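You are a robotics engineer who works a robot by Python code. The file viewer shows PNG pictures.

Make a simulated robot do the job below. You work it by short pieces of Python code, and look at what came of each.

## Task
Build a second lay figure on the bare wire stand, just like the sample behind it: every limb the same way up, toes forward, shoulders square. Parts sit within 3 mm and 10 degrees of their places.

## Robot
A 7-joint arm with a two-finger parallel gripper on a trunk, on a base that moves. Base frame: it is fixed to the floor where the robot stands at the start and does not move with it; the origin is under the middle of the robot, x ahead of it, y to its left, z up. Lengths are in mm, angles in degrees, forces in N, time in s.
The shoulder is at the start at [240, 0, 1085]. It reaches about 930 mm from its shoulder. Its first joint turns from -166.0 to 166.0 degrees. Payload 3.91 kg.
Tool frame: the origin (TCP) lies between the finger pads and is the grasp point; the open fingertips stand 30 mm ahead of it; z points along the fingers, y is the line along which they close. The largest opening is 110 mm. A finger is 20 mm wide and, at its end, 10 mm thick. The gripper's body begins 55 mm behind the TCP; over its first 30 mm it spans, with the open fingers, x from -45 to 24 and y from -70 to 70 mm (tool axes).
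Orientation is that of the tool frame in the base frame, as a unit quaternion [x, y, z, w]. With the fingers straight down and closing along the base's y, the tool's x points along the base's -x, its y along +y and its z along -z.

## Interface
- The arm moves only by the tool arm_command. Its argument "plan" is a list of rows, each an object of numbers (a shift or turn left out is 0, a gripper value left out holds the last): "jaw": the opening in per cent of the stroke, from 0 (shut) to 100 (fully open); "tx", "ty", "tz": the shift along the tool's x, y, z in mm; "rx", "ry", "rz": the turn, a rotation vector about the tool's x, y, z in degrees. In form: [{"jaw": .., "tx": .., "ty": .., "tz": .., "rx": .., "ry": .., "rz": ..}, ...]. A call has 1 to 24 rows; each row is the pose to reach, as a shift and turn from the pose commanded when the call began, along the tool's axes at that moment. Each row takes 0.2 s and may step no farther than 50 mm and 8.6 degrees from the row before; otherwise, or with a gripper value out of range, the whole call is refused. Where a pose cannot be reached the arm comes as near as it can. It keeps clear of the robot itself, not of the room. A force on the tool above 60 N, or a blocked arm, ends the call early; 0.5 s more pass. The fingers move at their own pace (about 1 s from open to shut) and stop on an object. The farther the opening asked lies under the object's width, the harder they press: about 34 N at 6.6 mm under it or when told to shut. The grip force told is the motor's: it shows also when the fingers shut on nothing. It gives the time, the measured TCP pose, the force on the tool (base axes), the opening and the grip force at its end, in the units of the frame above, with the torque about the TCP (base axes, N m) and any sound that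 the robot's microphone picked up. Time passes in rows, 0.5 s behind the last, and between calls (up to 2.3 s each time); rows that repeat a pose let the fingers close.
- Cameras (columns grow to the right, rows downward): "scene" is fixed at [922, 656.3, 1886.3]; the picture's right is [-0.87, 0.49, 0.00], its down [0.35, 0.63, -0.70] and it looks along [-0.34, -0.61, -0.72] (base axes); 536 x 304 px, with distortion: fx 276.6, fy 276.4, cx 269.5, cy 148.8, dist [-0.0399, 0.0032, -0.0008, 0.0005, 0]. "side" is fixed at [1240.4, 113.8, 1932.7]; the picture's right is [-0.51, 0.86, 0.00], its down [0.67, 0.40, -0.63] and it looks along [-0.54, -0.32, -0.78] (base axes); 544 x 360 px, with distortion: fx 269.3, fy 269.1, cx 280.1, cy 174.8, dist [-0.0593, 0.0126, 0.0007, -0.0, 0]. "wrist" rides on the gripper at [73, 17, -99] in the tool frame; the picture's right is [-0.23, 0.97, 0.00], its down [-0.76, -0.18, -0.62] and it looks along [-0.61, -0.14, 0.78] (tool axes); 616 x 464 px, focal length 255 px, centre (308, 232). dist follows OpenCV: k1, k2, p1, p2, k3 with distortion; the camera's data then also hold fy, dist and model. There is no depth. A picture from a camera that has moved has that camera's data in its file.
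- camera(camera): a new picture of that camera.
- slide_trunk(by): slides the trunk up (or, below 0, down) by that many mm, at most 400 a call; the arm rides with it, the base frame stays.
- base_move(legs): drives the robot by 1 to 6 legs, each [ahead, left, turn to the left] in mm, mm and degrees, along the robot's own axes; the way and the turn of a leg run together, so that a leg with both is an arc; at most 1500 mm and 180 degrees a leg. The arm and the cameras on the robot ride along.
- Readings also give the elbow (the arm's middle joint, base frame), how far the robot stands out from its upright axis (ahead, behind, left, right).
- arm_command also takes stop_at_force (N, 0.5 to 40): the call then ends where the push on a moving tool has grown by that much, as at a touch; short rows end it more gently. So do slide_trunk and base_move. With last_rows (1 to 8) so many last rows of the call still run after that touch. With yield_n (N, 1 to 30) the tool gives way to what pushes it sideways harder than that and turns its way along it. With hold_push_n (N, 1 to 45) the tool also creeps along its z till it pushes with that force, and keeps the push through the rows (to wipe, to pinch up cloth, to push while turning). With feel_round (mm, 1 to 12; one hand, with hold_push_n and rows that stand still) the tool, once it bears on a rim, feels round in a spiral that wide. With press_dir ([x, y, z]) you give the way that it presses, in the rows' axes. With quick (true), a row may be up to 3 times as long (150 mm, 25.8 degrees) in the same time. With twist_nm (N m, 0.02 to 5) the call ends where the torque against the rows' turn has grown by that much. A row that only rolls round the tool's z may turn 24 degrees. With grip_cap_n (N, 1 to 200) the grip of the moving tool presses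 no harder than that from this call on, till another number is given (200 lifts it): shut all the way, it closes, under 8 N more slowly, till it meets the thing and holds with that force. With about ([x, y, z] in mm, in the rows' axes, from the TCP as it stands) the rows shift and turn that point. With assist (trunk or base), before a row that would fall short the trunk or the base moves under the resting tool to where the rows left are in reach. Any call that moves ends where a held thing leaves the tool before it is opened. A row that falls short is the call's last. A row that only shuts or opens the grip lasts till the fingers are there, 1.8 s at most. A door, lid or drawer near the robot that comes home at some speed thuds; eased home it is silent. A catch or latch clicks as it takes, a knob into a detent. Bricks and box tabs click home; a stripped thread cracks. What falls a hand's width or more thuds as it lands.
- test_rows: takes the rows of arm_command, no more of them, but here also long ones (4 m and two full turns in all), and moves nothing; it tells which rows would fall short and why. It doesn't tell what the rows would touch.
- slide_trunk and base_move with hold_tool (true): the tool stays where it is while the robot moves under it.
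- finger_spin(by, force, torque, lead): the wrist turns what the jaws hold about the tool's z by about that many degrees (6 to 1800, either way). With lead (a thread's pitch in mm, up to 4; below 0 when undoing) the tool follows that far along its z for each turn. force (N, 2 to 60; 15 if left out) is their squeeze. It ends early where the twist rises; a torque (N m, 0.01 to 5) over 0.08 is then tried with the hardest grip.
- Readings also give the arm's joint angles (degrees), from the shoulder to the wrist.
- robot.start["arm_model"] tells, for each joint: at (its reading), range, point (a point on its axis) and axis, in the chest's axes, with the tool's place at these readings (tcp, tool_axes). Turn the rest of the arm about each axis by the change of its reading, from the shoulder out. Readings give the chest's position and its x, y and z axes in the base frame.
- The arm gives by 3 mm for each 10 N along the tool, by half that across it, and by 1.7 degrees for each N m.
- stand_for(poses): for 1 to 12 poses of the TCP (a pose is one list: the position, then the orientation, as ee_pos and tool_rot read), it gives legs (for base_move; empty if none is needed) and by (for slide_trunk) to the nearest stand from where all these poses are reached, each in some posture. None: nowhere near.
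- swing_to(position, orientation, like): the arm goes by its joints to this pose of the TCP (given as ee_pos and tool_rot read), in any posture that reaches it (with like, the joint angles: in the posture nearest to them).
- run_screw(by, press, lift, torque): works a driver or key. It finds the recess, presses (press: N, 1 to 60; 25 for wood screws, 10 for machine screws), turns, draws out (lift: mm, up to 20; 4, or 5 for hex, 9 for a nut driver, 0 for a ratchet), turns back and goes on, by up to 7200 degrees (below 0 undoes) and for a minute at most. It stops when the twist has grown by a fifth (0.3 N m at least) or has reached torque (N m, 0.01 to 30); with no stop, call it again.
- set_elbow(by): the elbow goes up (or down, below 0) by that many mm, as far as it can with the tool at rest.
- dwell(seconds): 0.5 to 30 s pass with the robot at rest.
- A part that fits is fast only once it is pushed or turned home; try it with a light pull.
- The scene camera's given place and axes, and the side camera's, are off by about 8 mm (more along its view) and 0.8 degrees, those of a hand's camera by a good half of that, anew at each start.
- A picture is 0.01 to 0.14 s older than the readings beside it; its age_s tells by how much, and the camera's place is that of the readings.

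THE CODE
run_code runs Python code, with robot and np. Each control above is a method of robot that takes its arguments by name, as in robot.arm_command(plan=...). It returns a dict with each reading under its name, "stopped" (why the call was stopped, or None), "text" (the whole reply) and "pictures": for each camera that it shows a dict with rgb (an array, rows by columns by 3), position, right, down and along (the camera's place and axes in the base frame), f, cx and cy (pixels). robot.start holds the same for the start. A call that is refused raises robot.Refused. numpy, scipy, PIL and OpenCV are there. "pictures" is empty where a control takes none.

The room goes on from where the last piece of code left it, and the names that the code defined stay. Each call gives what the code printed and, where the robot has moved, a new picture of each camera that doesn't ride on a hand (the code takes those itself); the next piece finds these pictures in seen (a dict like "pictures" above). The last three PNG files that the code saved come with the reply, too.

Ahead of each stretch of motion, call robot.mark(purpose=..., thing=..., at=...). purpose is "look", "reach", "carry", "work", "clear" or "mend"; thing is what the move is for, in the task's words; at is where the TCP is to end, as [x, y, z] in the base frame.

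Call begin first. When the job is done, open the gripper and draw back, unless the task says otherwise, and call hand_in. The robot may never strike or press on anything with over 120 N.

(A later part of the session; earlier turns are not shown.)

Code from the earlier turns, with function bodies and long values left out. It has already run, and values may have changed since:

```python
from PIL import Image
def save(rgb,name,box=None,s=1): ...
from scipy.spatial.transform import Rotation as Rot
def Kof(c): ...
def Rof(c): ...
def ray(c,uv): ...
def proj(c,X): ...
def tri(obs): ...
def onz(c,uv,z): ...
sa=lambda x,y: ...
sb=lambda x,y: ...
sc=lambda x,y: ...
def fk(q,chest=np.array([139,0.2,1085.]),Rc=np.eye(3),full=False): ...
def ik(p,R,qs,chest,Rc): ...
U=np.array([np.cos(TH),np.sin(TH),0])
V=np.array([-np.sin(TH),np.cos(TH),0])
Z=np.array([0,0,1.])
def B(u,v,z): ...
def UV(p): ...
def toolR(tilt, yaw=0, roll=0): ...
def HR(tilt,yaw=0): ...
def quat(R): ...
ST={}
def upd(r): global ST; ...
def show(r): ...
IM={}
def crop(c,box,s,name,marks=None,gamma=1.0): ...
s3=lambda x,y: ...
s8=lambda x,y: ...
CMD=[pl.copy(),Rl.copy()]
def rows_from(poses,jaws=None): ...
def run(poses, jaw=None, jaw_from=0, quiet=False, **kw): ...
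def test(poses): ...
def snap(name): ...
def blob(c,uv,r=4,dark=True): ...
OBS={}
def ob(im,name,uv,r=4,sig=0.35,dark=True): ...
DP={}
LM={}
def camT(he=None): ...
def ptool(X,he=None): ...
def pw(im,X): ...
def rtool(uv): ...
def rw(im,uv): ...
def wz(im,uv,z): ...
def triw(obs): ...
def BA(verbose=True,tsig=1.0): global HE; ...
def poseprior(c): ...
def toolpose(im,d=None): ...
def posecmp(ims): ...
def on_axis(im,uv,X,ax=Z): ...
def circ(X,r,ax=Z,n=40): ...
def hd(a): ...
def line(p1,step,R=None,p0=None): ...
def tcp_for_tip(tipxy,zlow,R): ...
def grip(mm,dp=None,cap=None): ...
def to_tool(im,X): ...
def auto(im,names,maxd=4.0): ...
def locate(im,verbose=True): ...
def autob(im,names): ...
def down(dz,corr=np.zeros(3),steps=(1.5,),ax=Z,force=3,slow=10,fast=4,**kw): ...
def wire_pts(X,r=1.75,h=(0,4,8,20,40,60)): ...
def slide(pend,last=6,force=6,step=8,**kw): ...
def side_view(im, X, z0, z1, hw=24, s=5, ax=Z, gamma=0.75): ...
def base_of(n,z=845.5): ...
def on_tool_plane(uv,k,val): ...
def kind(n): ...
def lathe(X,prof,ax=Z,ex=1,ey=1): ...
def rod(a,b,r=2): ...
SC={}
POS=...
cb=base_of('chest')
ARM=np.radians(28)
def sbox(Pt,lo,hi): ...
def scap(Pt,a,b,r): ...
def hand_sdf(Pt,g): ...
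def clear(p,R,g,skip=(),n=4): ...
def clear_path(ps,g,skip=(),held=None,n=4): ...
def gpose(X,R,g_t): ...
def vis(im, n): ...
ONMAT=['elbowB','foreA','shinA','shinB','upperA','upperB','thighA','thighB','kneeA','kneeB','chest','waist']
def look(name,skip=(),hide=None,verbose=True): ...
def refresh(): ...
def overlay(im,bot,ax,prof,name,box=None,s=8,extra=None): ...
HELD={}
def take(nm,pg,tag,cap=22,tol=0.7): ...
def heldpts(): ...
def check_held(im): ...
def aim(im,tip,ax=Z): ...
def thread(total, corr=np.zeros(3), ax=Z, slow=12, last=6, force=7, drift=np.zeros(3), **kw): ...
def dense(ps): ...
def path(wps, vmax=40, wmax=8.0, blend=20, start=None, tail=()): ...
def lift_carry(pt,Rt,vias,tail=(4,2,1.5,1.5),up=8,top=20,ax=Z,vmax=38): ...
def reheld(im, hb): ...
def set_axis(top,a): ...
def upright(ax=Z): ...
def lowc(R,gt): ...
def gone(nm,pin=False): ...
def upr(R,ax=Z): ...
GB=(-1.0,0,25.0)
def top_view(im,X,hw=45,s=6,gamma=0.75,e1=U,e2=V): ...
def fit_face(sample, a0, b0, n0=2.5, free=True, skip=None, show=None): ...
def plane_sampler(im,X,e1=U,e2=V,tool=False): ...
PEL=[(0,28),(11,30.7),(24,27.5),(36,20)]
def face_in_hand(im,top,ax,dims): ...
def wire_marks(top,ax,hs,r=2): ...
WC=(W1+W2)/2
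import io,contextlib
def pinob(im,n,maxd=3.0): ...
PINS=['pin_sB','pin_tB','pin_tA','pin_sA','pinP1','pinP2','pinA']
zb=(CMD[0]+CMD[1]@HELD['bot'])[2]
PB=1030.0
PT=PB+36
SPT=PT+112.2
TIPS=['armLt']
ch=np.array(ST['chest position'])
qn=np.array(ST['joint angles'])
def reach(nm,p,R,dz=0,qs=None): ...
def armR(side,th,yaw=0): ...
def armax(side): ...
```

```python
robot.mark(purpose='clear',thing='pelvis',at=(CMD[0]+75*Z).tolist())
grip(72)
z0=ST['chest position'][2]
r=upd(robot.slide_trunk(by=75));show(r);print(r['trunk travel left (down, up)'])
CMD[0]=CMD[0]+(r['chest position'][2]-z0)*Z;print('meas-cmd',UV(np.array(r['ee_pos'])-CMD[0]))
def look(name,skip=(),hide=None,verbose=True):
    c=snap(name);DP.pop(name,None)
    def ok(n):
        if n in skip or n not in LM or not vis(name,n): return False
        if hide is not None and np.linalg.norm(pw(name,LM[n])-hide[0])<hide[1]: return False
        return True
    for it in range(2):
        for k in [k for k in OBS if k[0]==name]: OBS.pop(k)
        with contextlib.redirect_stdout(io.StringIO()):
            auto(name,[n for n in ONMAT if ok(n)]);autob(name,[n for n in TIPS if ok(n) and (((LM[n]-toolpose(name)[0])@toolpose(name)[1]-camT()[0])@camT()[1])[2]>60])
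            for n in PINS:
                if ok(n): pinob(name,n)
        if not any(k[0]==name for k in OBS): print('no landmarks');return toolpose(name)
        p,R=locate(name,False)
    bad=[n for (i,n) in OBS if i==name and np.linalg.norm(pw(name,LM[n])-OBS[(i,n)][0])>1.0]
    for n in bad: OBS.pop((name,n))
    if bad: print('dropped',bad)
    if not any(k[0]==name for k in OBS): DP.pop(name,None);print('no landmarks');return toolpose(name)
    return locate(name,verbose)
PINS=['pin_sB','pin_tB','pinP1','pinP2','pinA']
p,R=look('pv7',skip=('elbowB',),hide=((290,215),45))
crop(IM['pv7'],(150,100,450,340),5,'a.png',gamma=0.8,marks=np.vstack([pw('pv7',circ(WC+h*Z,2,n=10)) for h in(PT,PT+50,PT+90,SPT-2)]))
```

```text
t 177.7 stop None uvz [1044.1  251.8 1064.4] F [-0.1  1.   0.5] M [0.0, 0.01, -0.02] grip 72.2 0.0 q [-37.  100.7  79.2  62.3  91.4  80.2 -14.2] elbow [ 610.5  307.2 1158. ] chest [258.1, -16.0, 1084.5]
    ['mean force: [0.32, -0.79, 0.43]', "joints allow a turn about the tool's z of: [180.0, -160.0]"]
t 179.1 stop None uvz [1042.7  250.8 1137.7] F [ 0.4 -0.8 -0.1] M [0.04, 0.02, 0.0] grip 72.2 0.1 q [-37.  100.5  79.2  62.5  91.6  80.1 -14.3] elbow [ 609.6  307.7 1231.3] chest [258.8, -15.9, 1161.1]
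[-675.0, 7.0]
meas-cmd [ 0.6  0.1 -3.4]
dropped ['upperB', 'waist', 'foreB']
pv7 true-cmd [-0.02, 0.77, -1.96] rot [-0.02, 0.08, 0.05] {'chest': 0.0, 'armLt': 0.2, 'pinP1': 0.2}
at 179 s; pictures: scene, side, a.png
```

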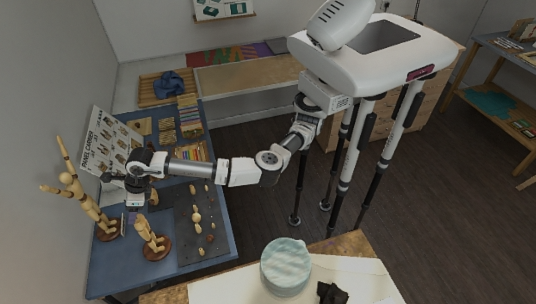

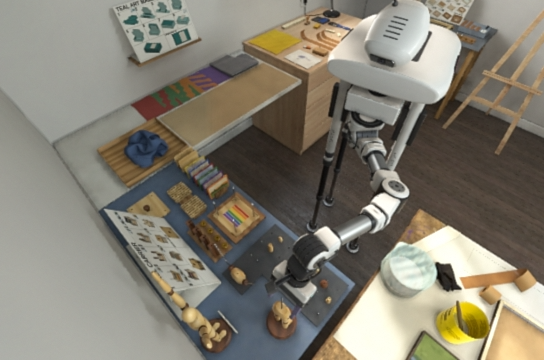

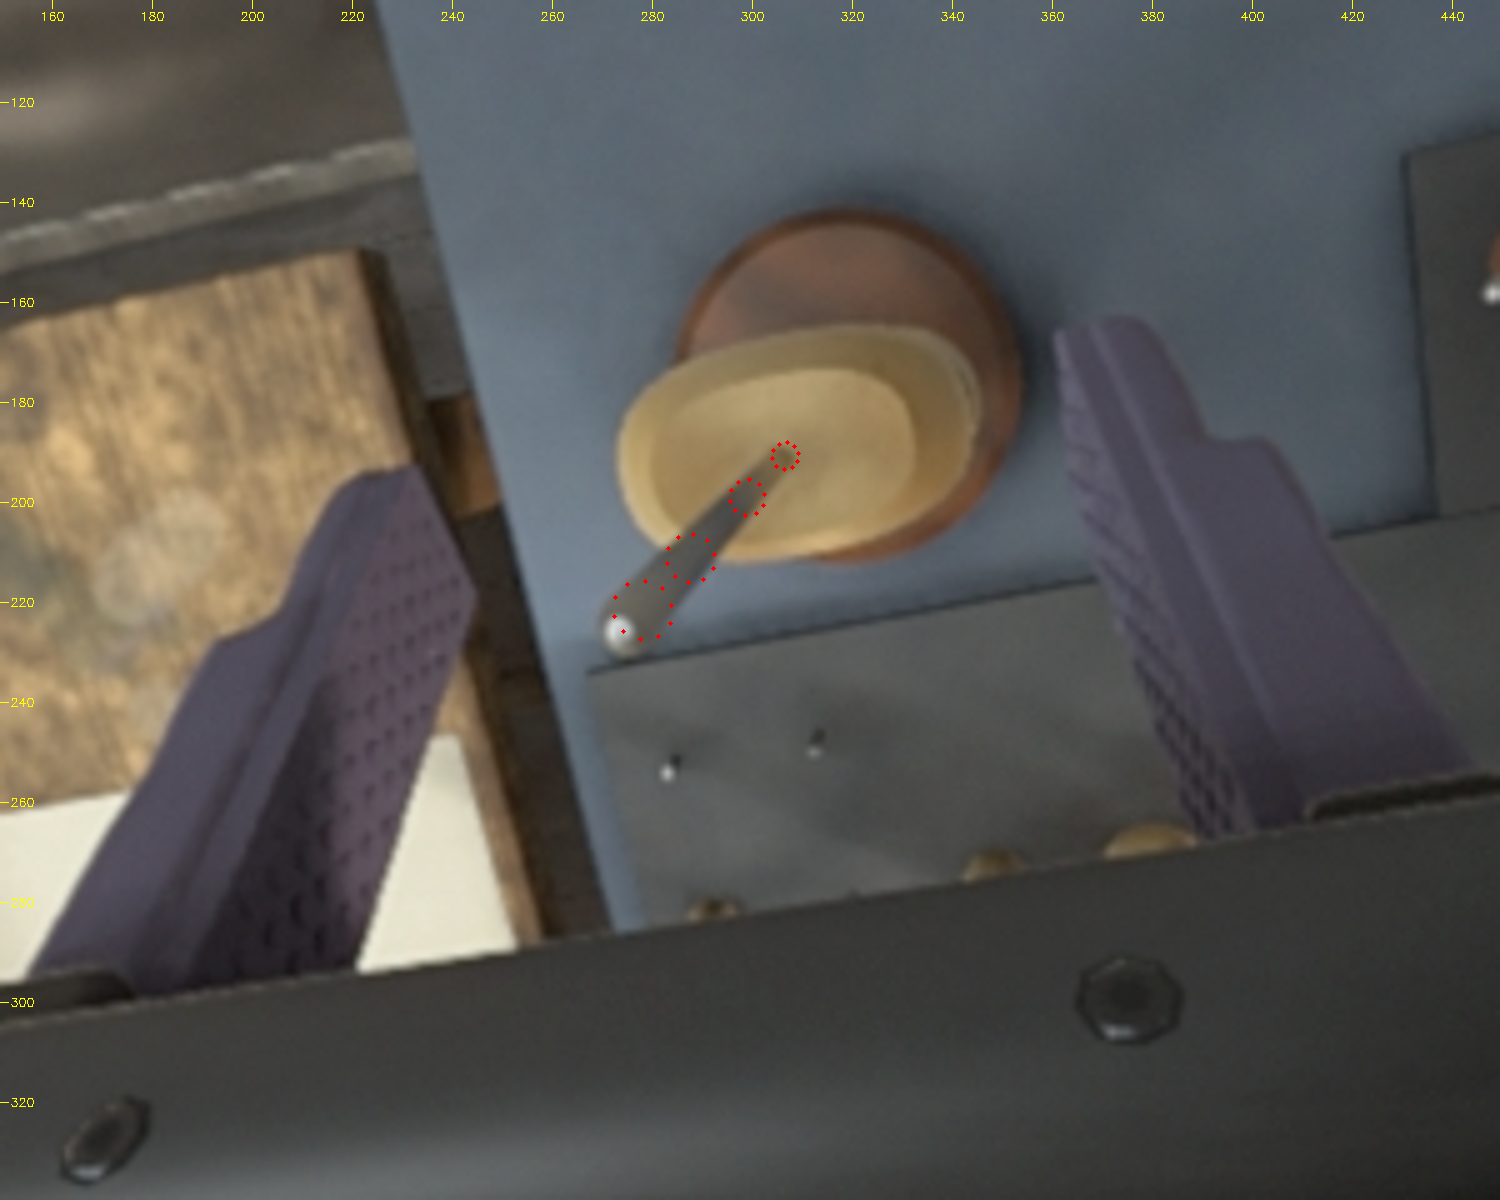

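```python
CMD[0][2]=1138.4
def vis(im,n):
    p,R=toolpose(im);Xt=(LM[n]-p)@R;o=camT()[0];L=np.linalg.norm(Xt-o);ts=np.arange(20,min(L-4,200),2.0)[:,None]/L;Pt=o+(Xt-o)*ts
    if len(Pt)==0: return True
    d=hand_sdf(Pt,IM[im]['gw']);return min(d['finger'].min(),sbox(Pt,(-24,-53,-100),(24,53,-55)).min())>1.2
ob('pv7','spt',(273.3,226.3),4,0.6,False);ob('pv7','spb',(306.5,191),0,0.6)
Rw=HR(45,15);GW=(0,0,21);pg=gpose(POS['waist']+16.2*Z,Rw,GW);p=CMD[0].copy();Rc_=CMD[1].copy()
print('low corner z',pg[2]+min((Rw@np.array([x,0,30.]))[2] for x in(-10,10)),clear(pg,Rw,42,n=5))
ps=path([(p+B(-50,0,-2),Rc_,26),(B(890,272,1040),HR(38,10)),(pg+B(-6,-2,55),Rw)],blend=20)
print(len(ps),clear_path(dense(ps),60,n=5))
robot.mark(purpose='reach',thing='waist ball',at=pg.tolist())
run(ps,jaw=42,jaw_from=4)
p,R=look('wa1');crop(IM['wa1'],(0,0,616,330),3,'a.png')
```

```text
low corner z 848.2649711574556 [(2.8, 'mat', 'finger'), (5.7, 'handB', 'finger'), (6.5, 'waist', 'finger'), (16.3, 'pin4', 'finger'), (17.7, 'pin5', 'finger')]
11 [(24.4, 'upperB', 'finger', 33), (27.6, 'spine', 'finger', 0), (36.5, 'handB', 'finger', 33), (39.8, 'waist', 'finger', 33), (44.3, 'pelvisF', 'finger', 0)]
t 181.6 stop None uvz [824.2 276.  933.2] F [ 0.  -0.1  0.3] M [-0.02, -0.02, 0.02] grip 42.0 0.0 q [-81.1  79.3  98.8 127.1 141.   62.2 -59. ] elbow [ 368.7  413.1 1091.5] chest [258.5, -15.9, 1161.2]
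    ["joints allow a turn about the tool's z of: [280.0, -170.0]"]
   meas-cmd [-0.3 -0.6  1.7] [-0.14, 0.07, -0.28]
dropped ['foreB']
wa1 true-cmd [0.4, -0.62, 2.97] rot [-0.15, 0.03, -0.2] {'elbowB': 0.2, 'foreA': 0.0, 'upperB': 0.0, 'waist': 0.1, 'elbowA': 0.1, 'pin_tB': 1.1, 'pinA': 0.4}
at 182 s; pictures: scene, side, a.png
```

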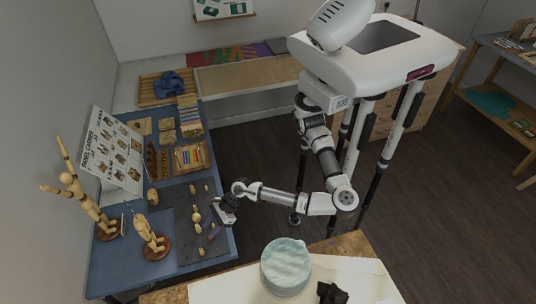

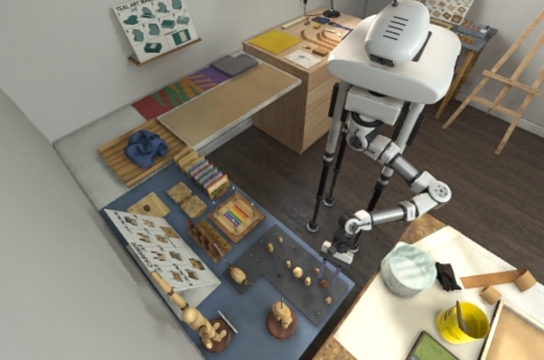

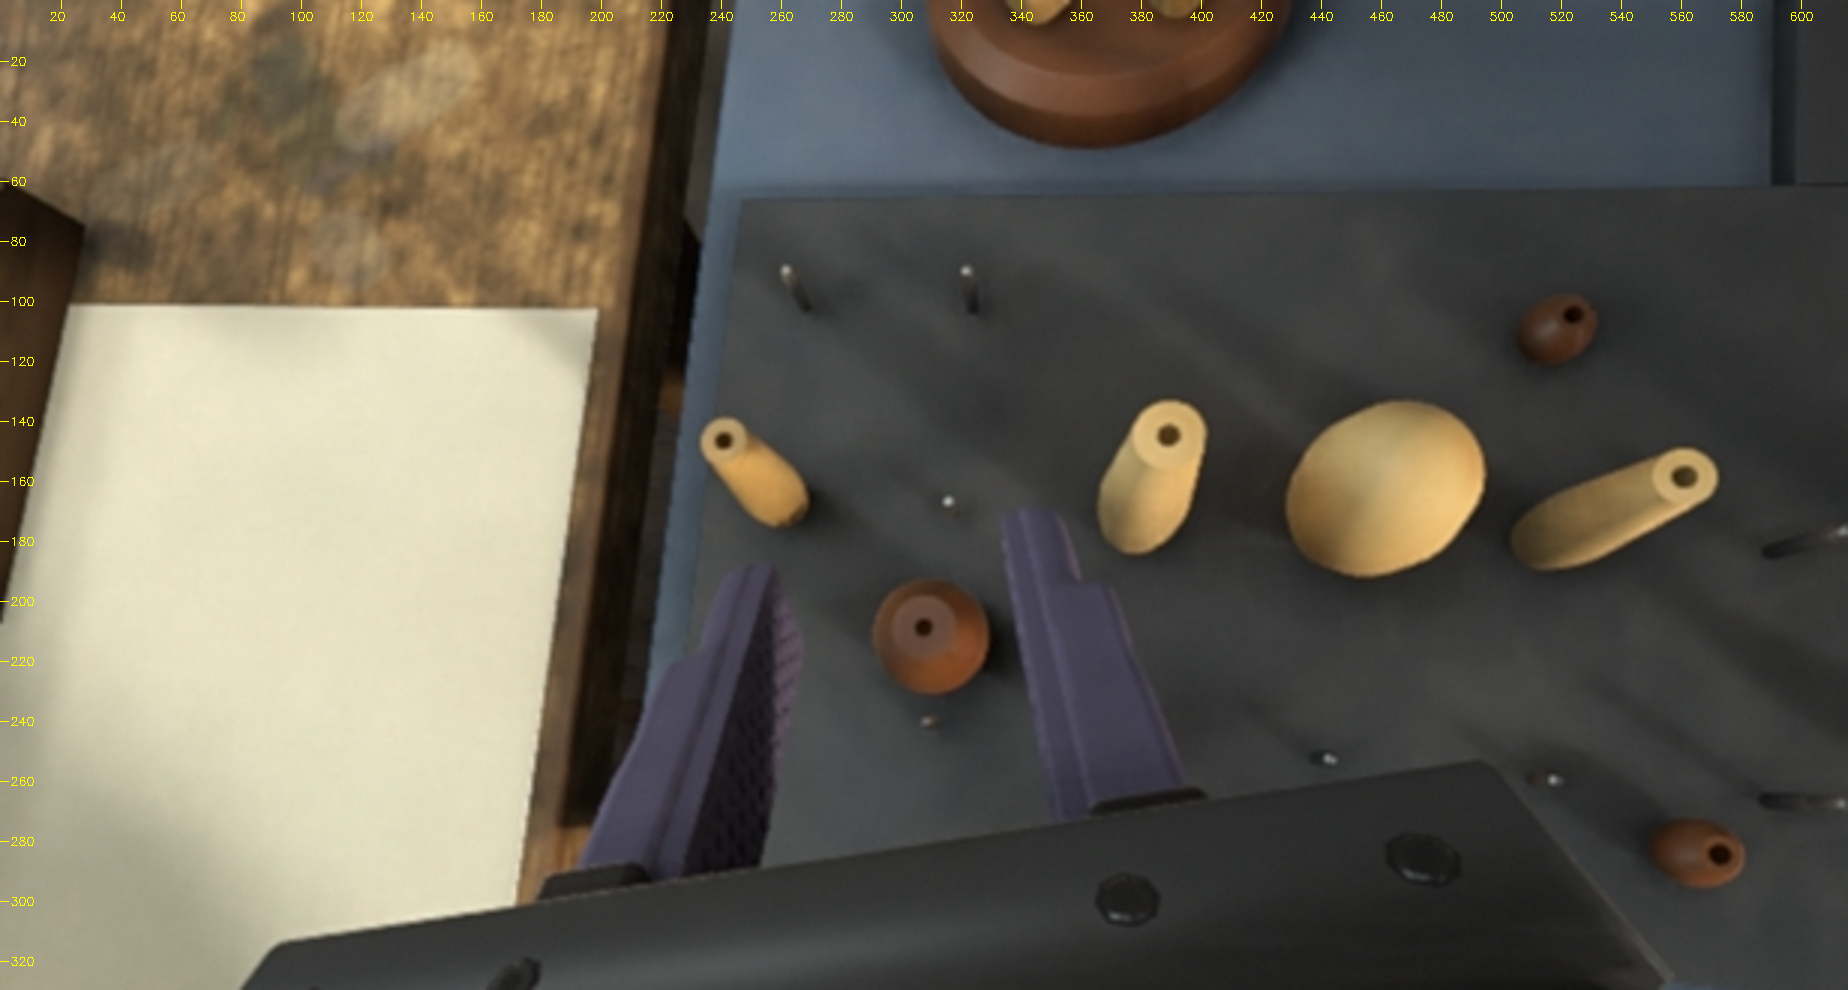

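```python
CMD[0][2]+=1.8
for im in('wa1','pv7'): IM[im]['cp']=IM[im]['cp']+(1.8 if im=='wa1' else -0.9)*Z;IM[im].pop('pp');DP.pop(im)
ob('wa1','foreB',(240.7,146.2),5);ob('wa1','pin_sB',(261.7,90),3,0.6,False);ob('wa1','pin_tB',(321.6,89.7),3,0.6,False)
BA(False);refresh();print(UV(LM['foreB']),UV(LM['waist']));posecmp(['wa1','pv7'])
Rw=HR(45,6);pg=gpose(POS['waist']+15.8*Z,Rw,GW);print(clear(pg,Rw,42,n=5))
run(path([(pg+25*Z,Rw,20),(pg,Rw,14)],tail=(3,2,1),blend=10))
take('waist',pg,'wa',tol=1.5)
```

```text
HE [-0.88, 2.72, 1.64, -0.27, 0.82, -0.29, -0.24] sd [0.21, 0.14, 0.4, 0.04, 0.03, 0.04, 0.32] cost 87.6 n 561
[882.6 331.4 888.6] [844.6 282.2 871. ]
wa1 true-cmd [0.2, -0.59, 0.87] true-meas [0.5, 0.05, 1.01] true-cam [0.78, 0.04, 0.81]
pv7 true-cmd [0.07, 0.65, -1.3] true-meas [-0.52, 0.58, 1.2] true-cam [-0.12, -0.93, -0.07]
[(2.4, 'mat', 'finger'), (6.5, 'waist', 'finger'), (7.6, 'handB', 'finger'), (15.8, 'pin5', 'finger'), (19.1, 'pin4', 'finger')]
t 183.2 stop None uvz [830.8 281.5 876.7] F [ 0.  -0.4  2.5] M [0.04, -0.07, 0.03] grip 42.0 0.1 q [-82.4  77.1 105.6 121.2 141.7  49.7 -49.3] elbow [ 361.9  410.8 1072.7] chest [258.4, -16.0, 1161.6]
    ["joints allow a turn about the tool's z of: [270.0, -180.0]"]
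   meas-cmd [0.9 0.9 0.6] [-0.07, 0.14, 0.19]
wa2 true-cmd [-0.26, 0.94, -0.06] rot [-0.04, 0.1, 0.2] {'elbowB': 0.1, 'upperB': 0.0, 'waist': 0.1, 'foreB': 0.1, 'pin_sB': 0.8, 'pin_tB': 0.5, 'pinA': 0.2}
err [ 0.3 -0.9  0.1] across 0.96
t 184.5 stop None uvz [830.  280.  876.4] F [1.1 0.  2.3] M [-0.02, -0.07, 0.0] grip 28.9 19.9 q [-82.7  76.8 105.6 121.4 142.3  49.5 -49.3] elbow [ 357.5  409.3 1071.2] chest [258.4, -16.0, 1161.5]
    ['mean force: [0.62, -0.03, 2.71]', "joints allow a turn about the tool's z of: [270.0, -180.0]"]
wa3 true-cmd [-0.78, 0.62, -0.22] rot [0.01, -0.22, 0.18] {'elbowB': 0.1, 'upperB': 0.1, 'foreB': 0.0, 'pin_sB': 0.7, 'pin_tB': 0.4, 'pinA': 0.5}
top before [7.48, 0.75, 14.5] after [7.49, -0.13, 14.51] bottom [-10.25, -0.12, 32.12]
at 185 s; pictures: scene, side, a.png
```

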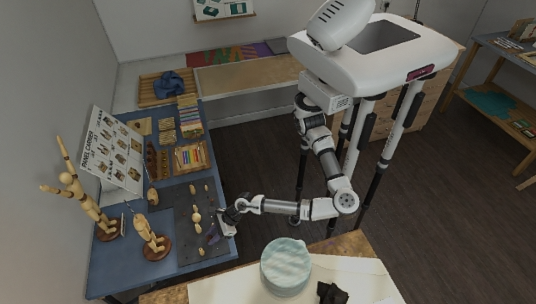

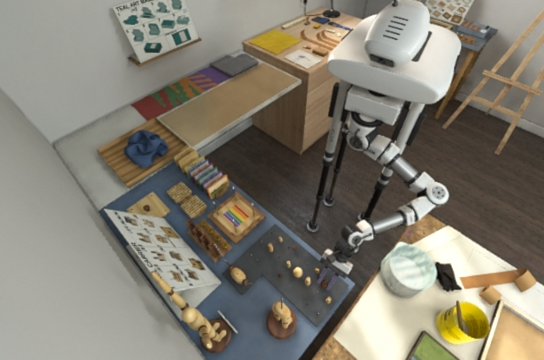

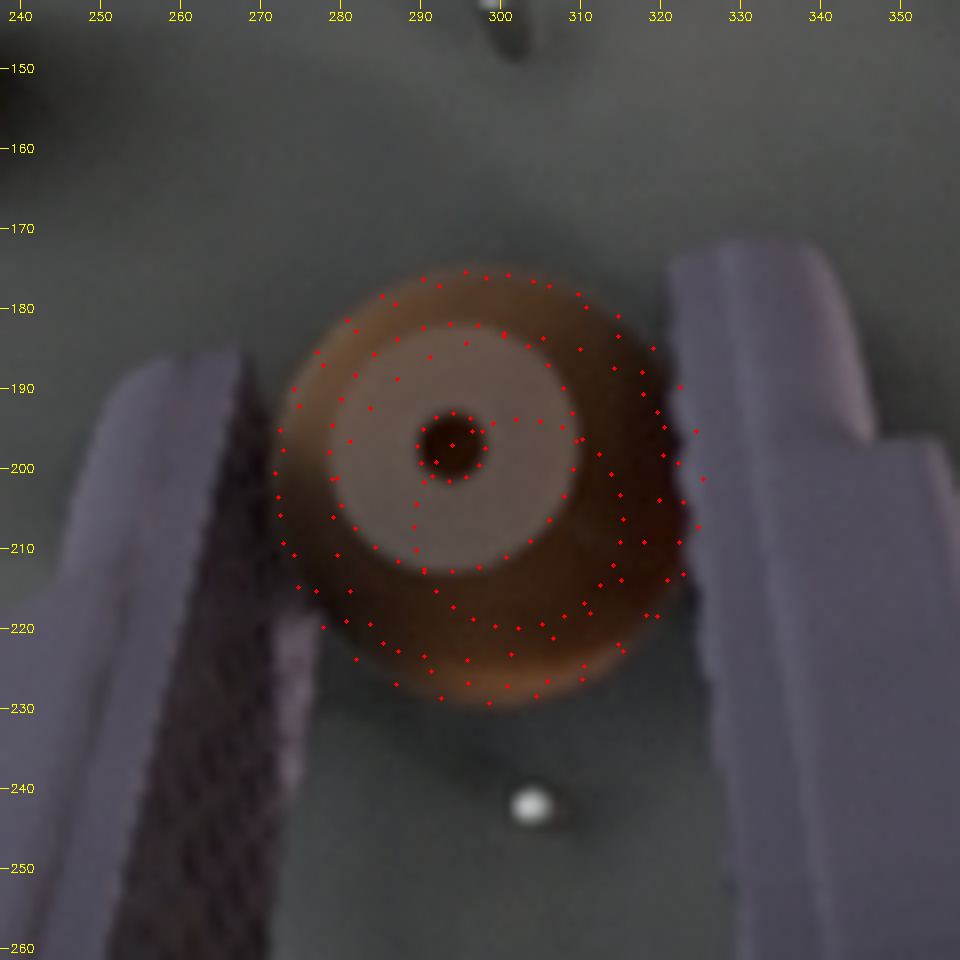

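```python
gone('waist')
Rp=HR(45,6);tip=WC+(SPT+1)*Z
pt=tip+8*Z-26*hd(6)-Rp@HELD['bot'];p=CMD[0].copy()
ps=line(p+8*Z,4)+path([(p+B(5,0,90),Rp),(pt+B(-50,4,-5),Rp),(pt,Rp,20)],start=(p+8*Z,Rp),vmax=40,blend=40,tail=(3,1.5))
cl=clear_path(dense(ps)[6:],29,held=heldpts());print(len(ps),cl);test(ps)
robot.mark(purpose='carry',thing='waist ball onto the spine wire',at=(WC+PT*Z-Rp@HELD['bot']).tolist())
run(ps)
p,R=look('wa4',hide=(HELD['uv'],36))
crop(IM['wa4'],(0,0,616,330),3,'a.png');crop(IM['wa4'],(240,120,380,260),8,'b.png',gamma=0.8,marks=np.vstack([pw('wa4',circ(WC+h*Z,2,n=10)) for h in(PT,SPT-2)]))
```

```text
17 [(17.8, 'spine', 'held', 40), (31.4, 'upperB', 'finger', 0), (39.8, 'foreB', 'finger', 0), (43.6, 'handB', 'finger', 0)]
every row is in reach
t 188.2 stop None uvz [1011.2  247.6 1215.5] F [ 0.1 -0.2 -0.4] M [0.03, -0.02, 0.0] grip 28.9 19.4 q [-51.  105.7  76.5  85.5  99.4  65.9 -34.5] elbow [ 540.2  351.5 1263.1] chest [259.2, -16.0, 1158.4]
    ["joints allow a turn about the tool's z of: [200.0, -140.0]"]
   meas-cmd [ 0.   1.  -1.7] [0.02, -0.22, 0.23]
wa4 true-cmd [-0.51, 1.04, -1.47] rot [0.13, -0.06, 0.1] {'chest': 0.2, 'armLt': 0.3}
at 188 s; pictures: scene, side, a.png, b.png
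```

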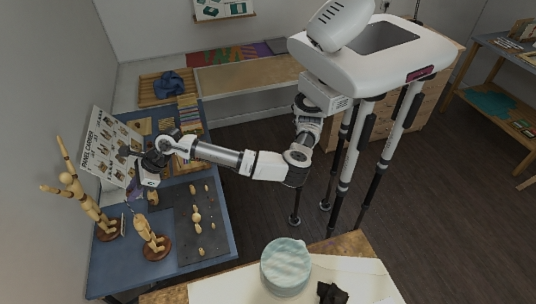

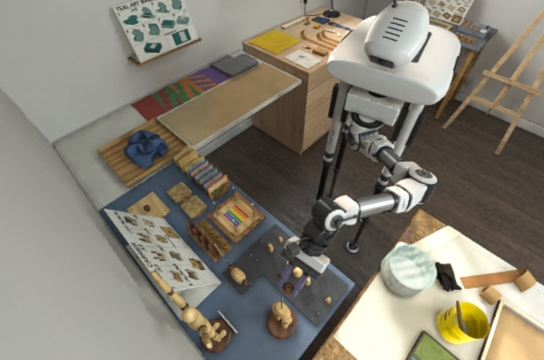

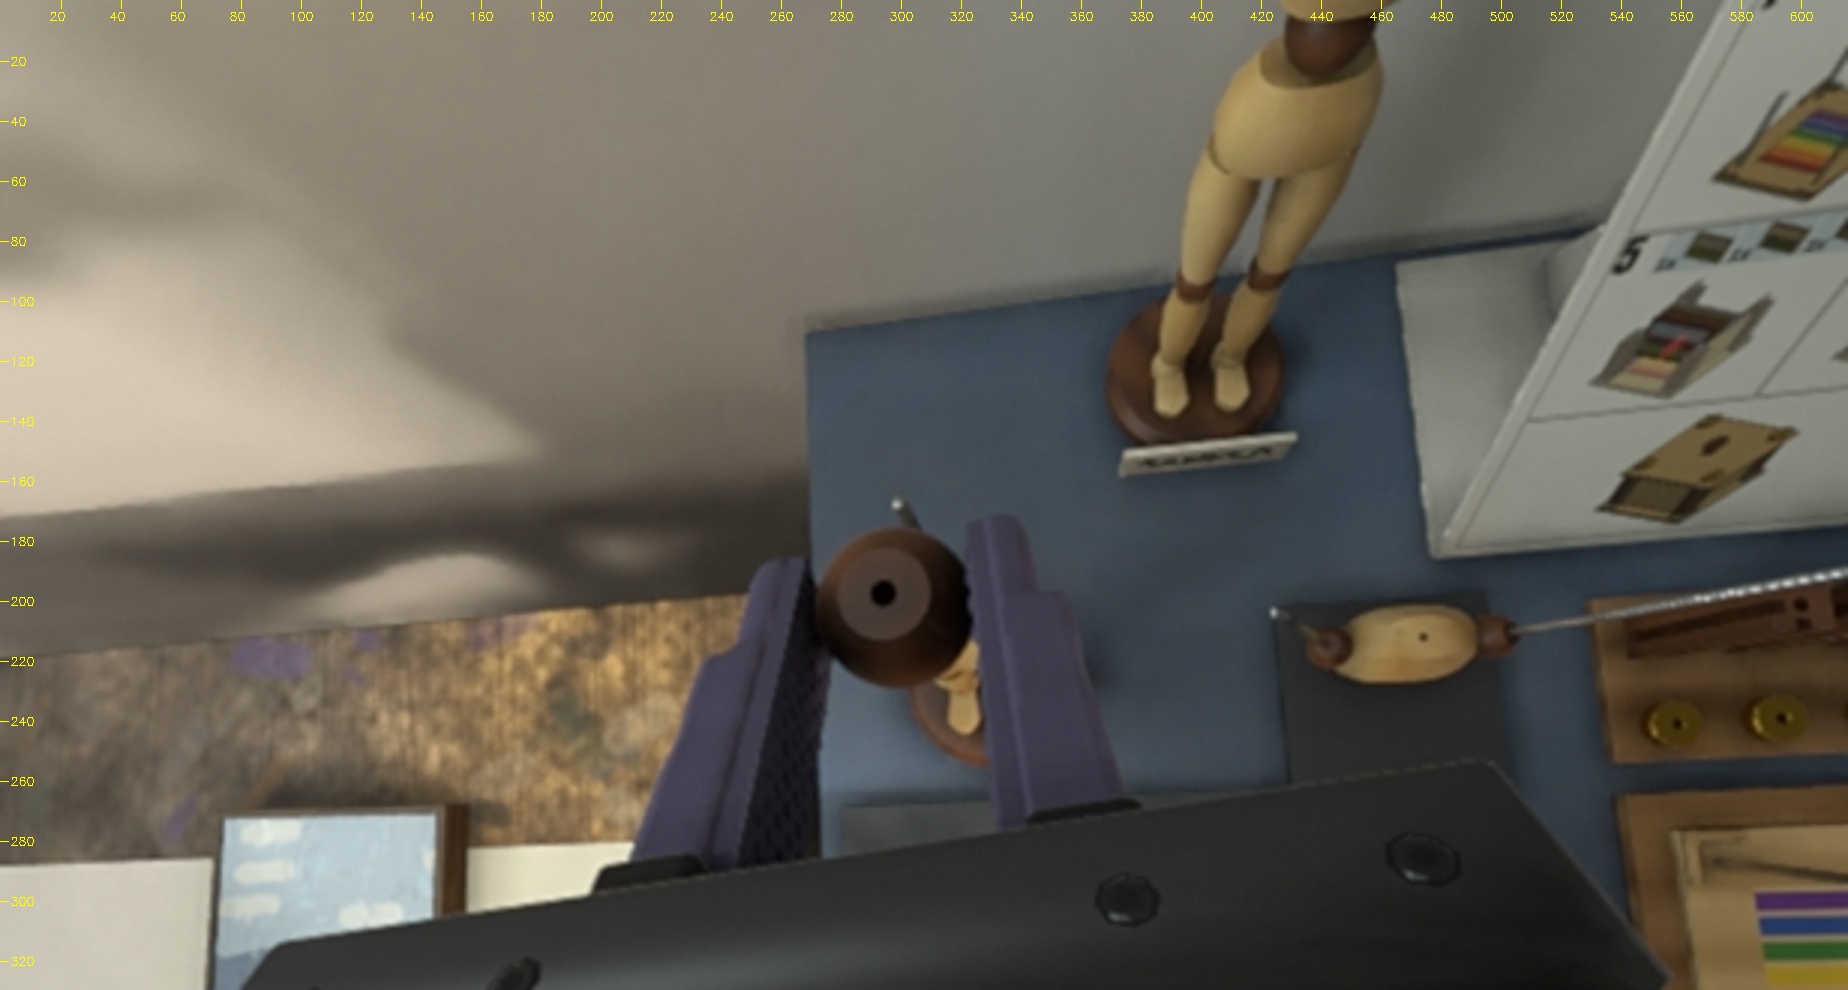

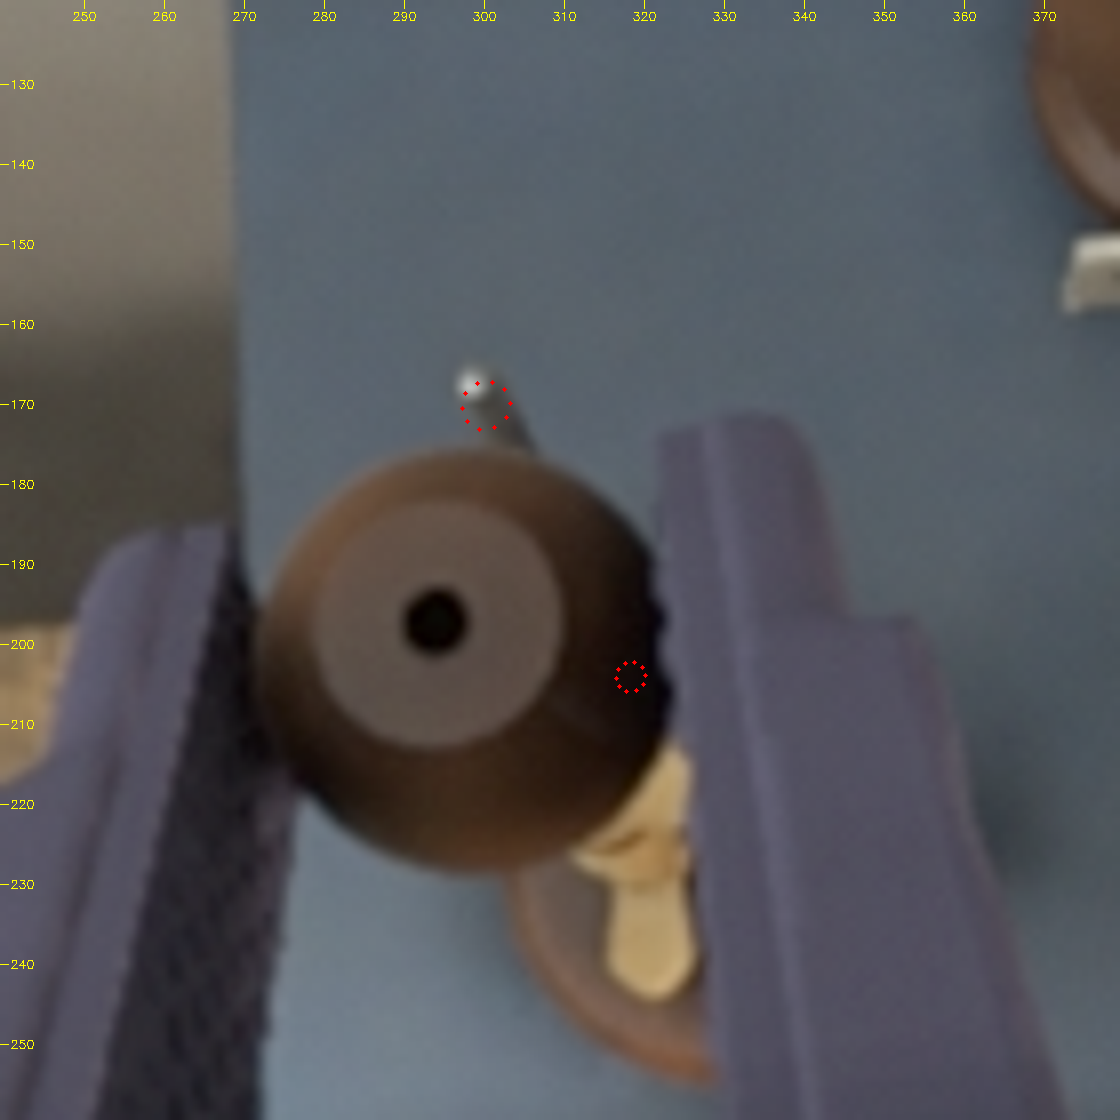

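```python
ob('wa4','spt',(298.3,167.6),3.5,0.5,False)
ob('wa4','brass1',(558.6,240.6),3,0.5);ob('pv2','brass1',(586.5,90.5),11,0.8);ob('fB5','brass1',(599,42.5),5,0.6);ob('look1','brass1',(560.3,87.3),5,0.6);ob('fA1','brass1',(79.5,194.5),4,0.7)
ob('wa4','brass2',(593.3,239),3,0.5);ob('fA1','brass2',(28.8,192.3),4,0.7)
BA(False)
for n in('spt','brass1','brass2'): print(n,UV(LM[n]),{i:round(float(np.linalg.norm(pw(i,LM[n])-OBS[(i,m)][0])),1) for (i,m) in OBS if m==n})
ONMAT+=['brass1','brass2']
tip=LM['spt']+B(0,-0.3,0)
check_held('wa4');p,R=toolpose('wa4');e=tip+3.5*Z-(p+R@HELD['bot']);print(UV(e),UV(p-CMD[0]))
lat=e-Z*e[2];pt=tip+3.5*Z-Rp@HELD['bot']+B(0.3,-0.6,0)
run(path([(np.r_[pt[:2],pt[2]+5],Rp,12),(pt,Rp,8)],tail=(1.5,1.5),blend=4))
p,R=look('wa5',hide=(HELD['uv'],36));lat,al=aim('wa5',tip)
```

```text
HE [-0.78, 2.75, 1.32, -0.27, 0.82, -0.28, -0.17] sd [0.2, 0.14, 0.38, 0.04, 0.03, 0.04, 0.3] cost 94.3 n 600
spt [1052.5  251.3 1181.7] {'pv7': 0.1, 'wa4': 0.1}
brass1 [1001.6 -123.7  858. ] {'wa4': 0.1, 'pv2': 0.1, 'fB5': 0.3, 'look1': 0.2, 'fA1': 0.1}
brass2 [1001.3 -173.1  858.6] {'wa4': 0.0, 'fA1': 0.0}
held bore moved px [0.07, -0.05]
[26.2  1.7 -0.7] [-0.2  0.9 -1.3]
t 189.7 stop None uvz [1037.4  248.3 1214.2] F [0.3 0.5 0.4] M [0.03, 0.01, 0.02] grip 28.9 19.8 q [-46.6 105.4  77.8  78.9  99.5  65.2 -31.8] elbow [ 560.  339. 1260.] chest [259.1, -16.0, 1158.4]
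    ["joints allow a turn about the tool's z of: [200.0, -140.0]"]
   meas-cmd [-0.  -0.3 -1. ] [0.02, -0.22, 0.23]
wa5 true-cmd [0.25, -0.04, -0.61] rot [-0.0, -0.15, 0.16] {'chest': 0.2, 'brass1': 0.1, 'brass2': 0.1, 'armLt': 0.2}
tip - bottom: lateral [-0.62, 0.58, 0.0] along -2.9 axis [0.1, 0.0, 100.0]
at 190 s; pictures: scene, side
```

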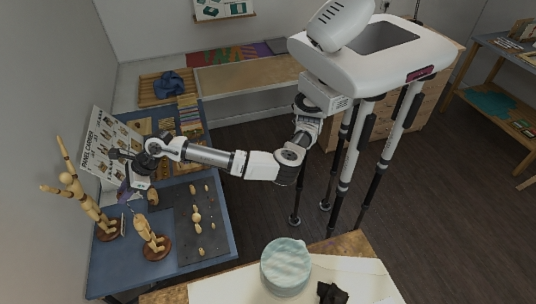

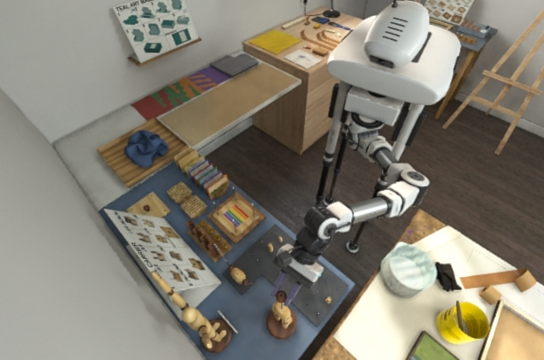

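```python
SPT=1181.0;SC['spine']=rod(WC+PT*Z,WC+SPT*Z)
zb=(CMD[0]+CMD[1]@HELD['bot'])[2]
print(clear_path(line(CMD[0]-Z*(zb-1066),8),29))
r=thread(zb-1065.6,corr=B(-0.5,0.5,0),drift=B(0,0,0),force=6)
c=snap('wa6');crop(c,(100,0,500,330),4,'a.png',gamma=0.8)
```

```text
[(1.7, 'pelvisF', 'finger', 14), (11.7, 'spine', 'finger', 0), (36.5, 'thighL', 'finger', 14), (36.5, 'thighR', 'finger', 14)]
t 196.5 stop None uvz [1037.2  250.2 1098.1] F [1.3 0.5 5.8] M [-0.03, -0.07, 0.0] grip 28.9 20.0 q [-49.4  97.1  85.3  87.  109.8  57.3 -38.9] elbow [ 555.9  358.  1207.6] chest [258.7, -16.0, 1158.6]
    ["joints allow a turn about the tool's z of: [210.0, -170.0]"]
   meas-cmd [0.3 1.1 2.5] [-0.11, -0.58, 0.19]
bottom at [1052.3  250.9 1065.6]
at 197 s; pictures: scene, side, a.png
```

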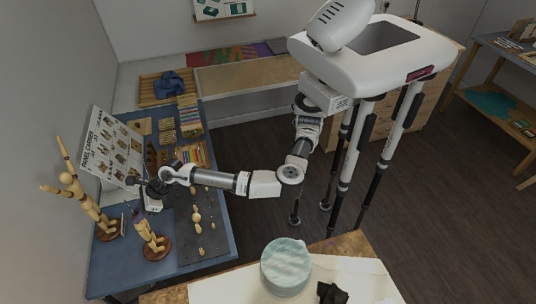

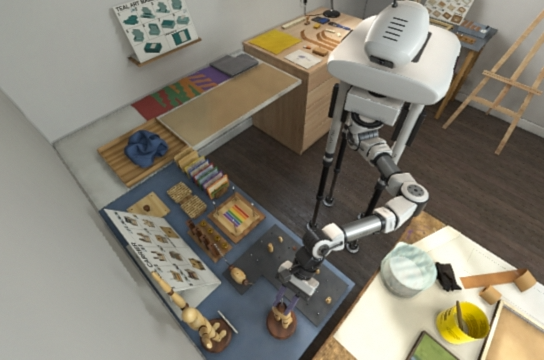

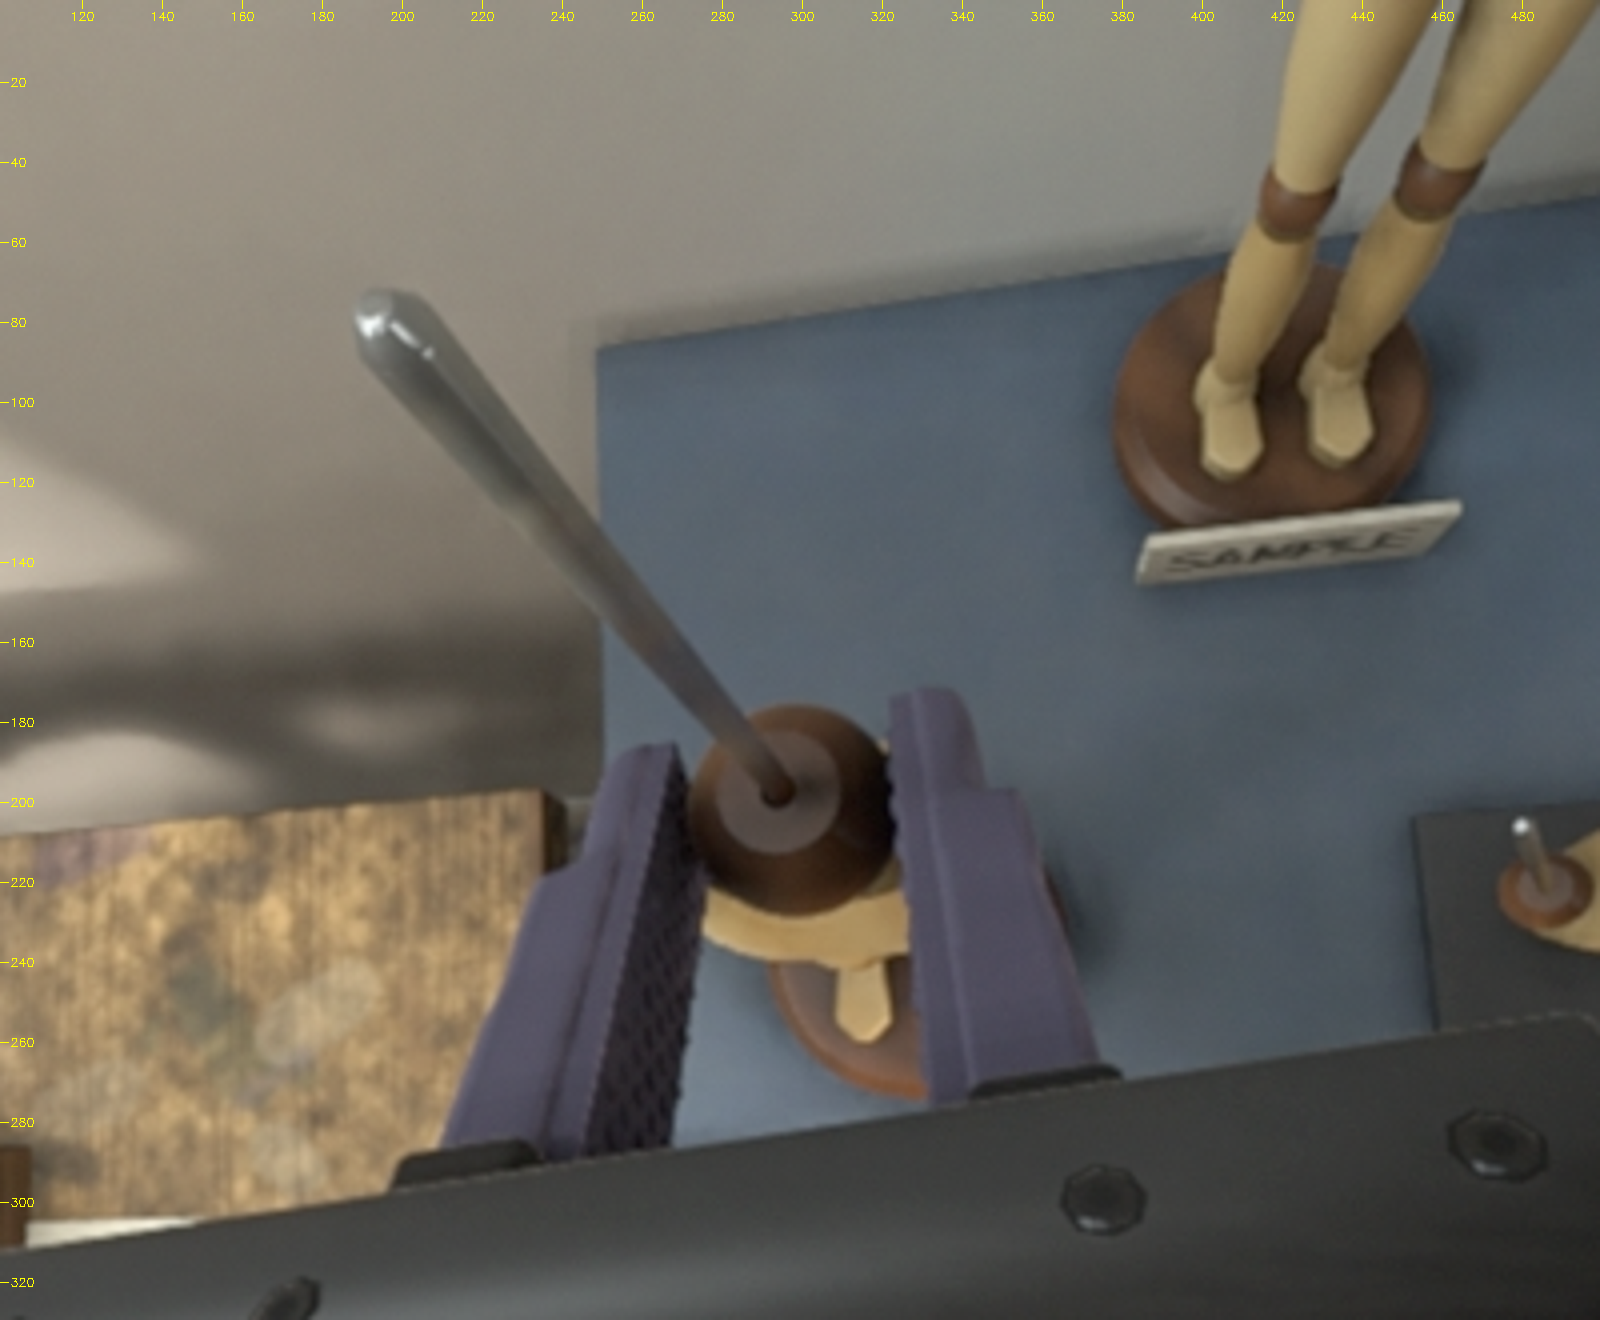

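```python
cb=base_of('chest',846.0)
tiles=[top_view(i,cb+40*Z,hw=60,s=5,e1=Z,e2=V) for i in('look1','pv2','sA2')]
Image.fromarray(np.hstack(tiles)).save('a.png')
tiles=[top_view(i,cb+110*Z,hw=115,s=3,e1=Z,e2=V) for i in('look1','fA1')]
Image.fromarray(np.hstack(tiles)).save('b.png')
shL=triw([('pv2',(79.5,27.5)),('fB5',(440.5,28.5)),('look1',(371.5,55)),('fA6',(542.5,76))]);shR=triw([('look1',(466.5,31)),('fA1',(174,272.3)),('pv4',(579,128.7)),('wa4',(503.5,210))])
print(UV(shL[0]),shL[1],UV(shR[0]),shR[1],UV(LM['chest']),UV(LM['armLt']))
d=LM['armLt']-shL[0];print(np.linalg.norm(d),np.degrees(np.arctan2(d@V,d@Z)),UV(d))
```

```text
[1052.5   70.   908.4] [0.32, 0.49, 0.57, 0.42] [1052.4  -18.1  909.1] [0.43, 0.45, 0.3, 0.37] [1052.    26.2  914.3] [1052.1  129.  1018.3]
124.68807675937022 28.214058967718525 [ -0.4  58.9 109.9]
at 197 s; pictures: a.png, b.png
```

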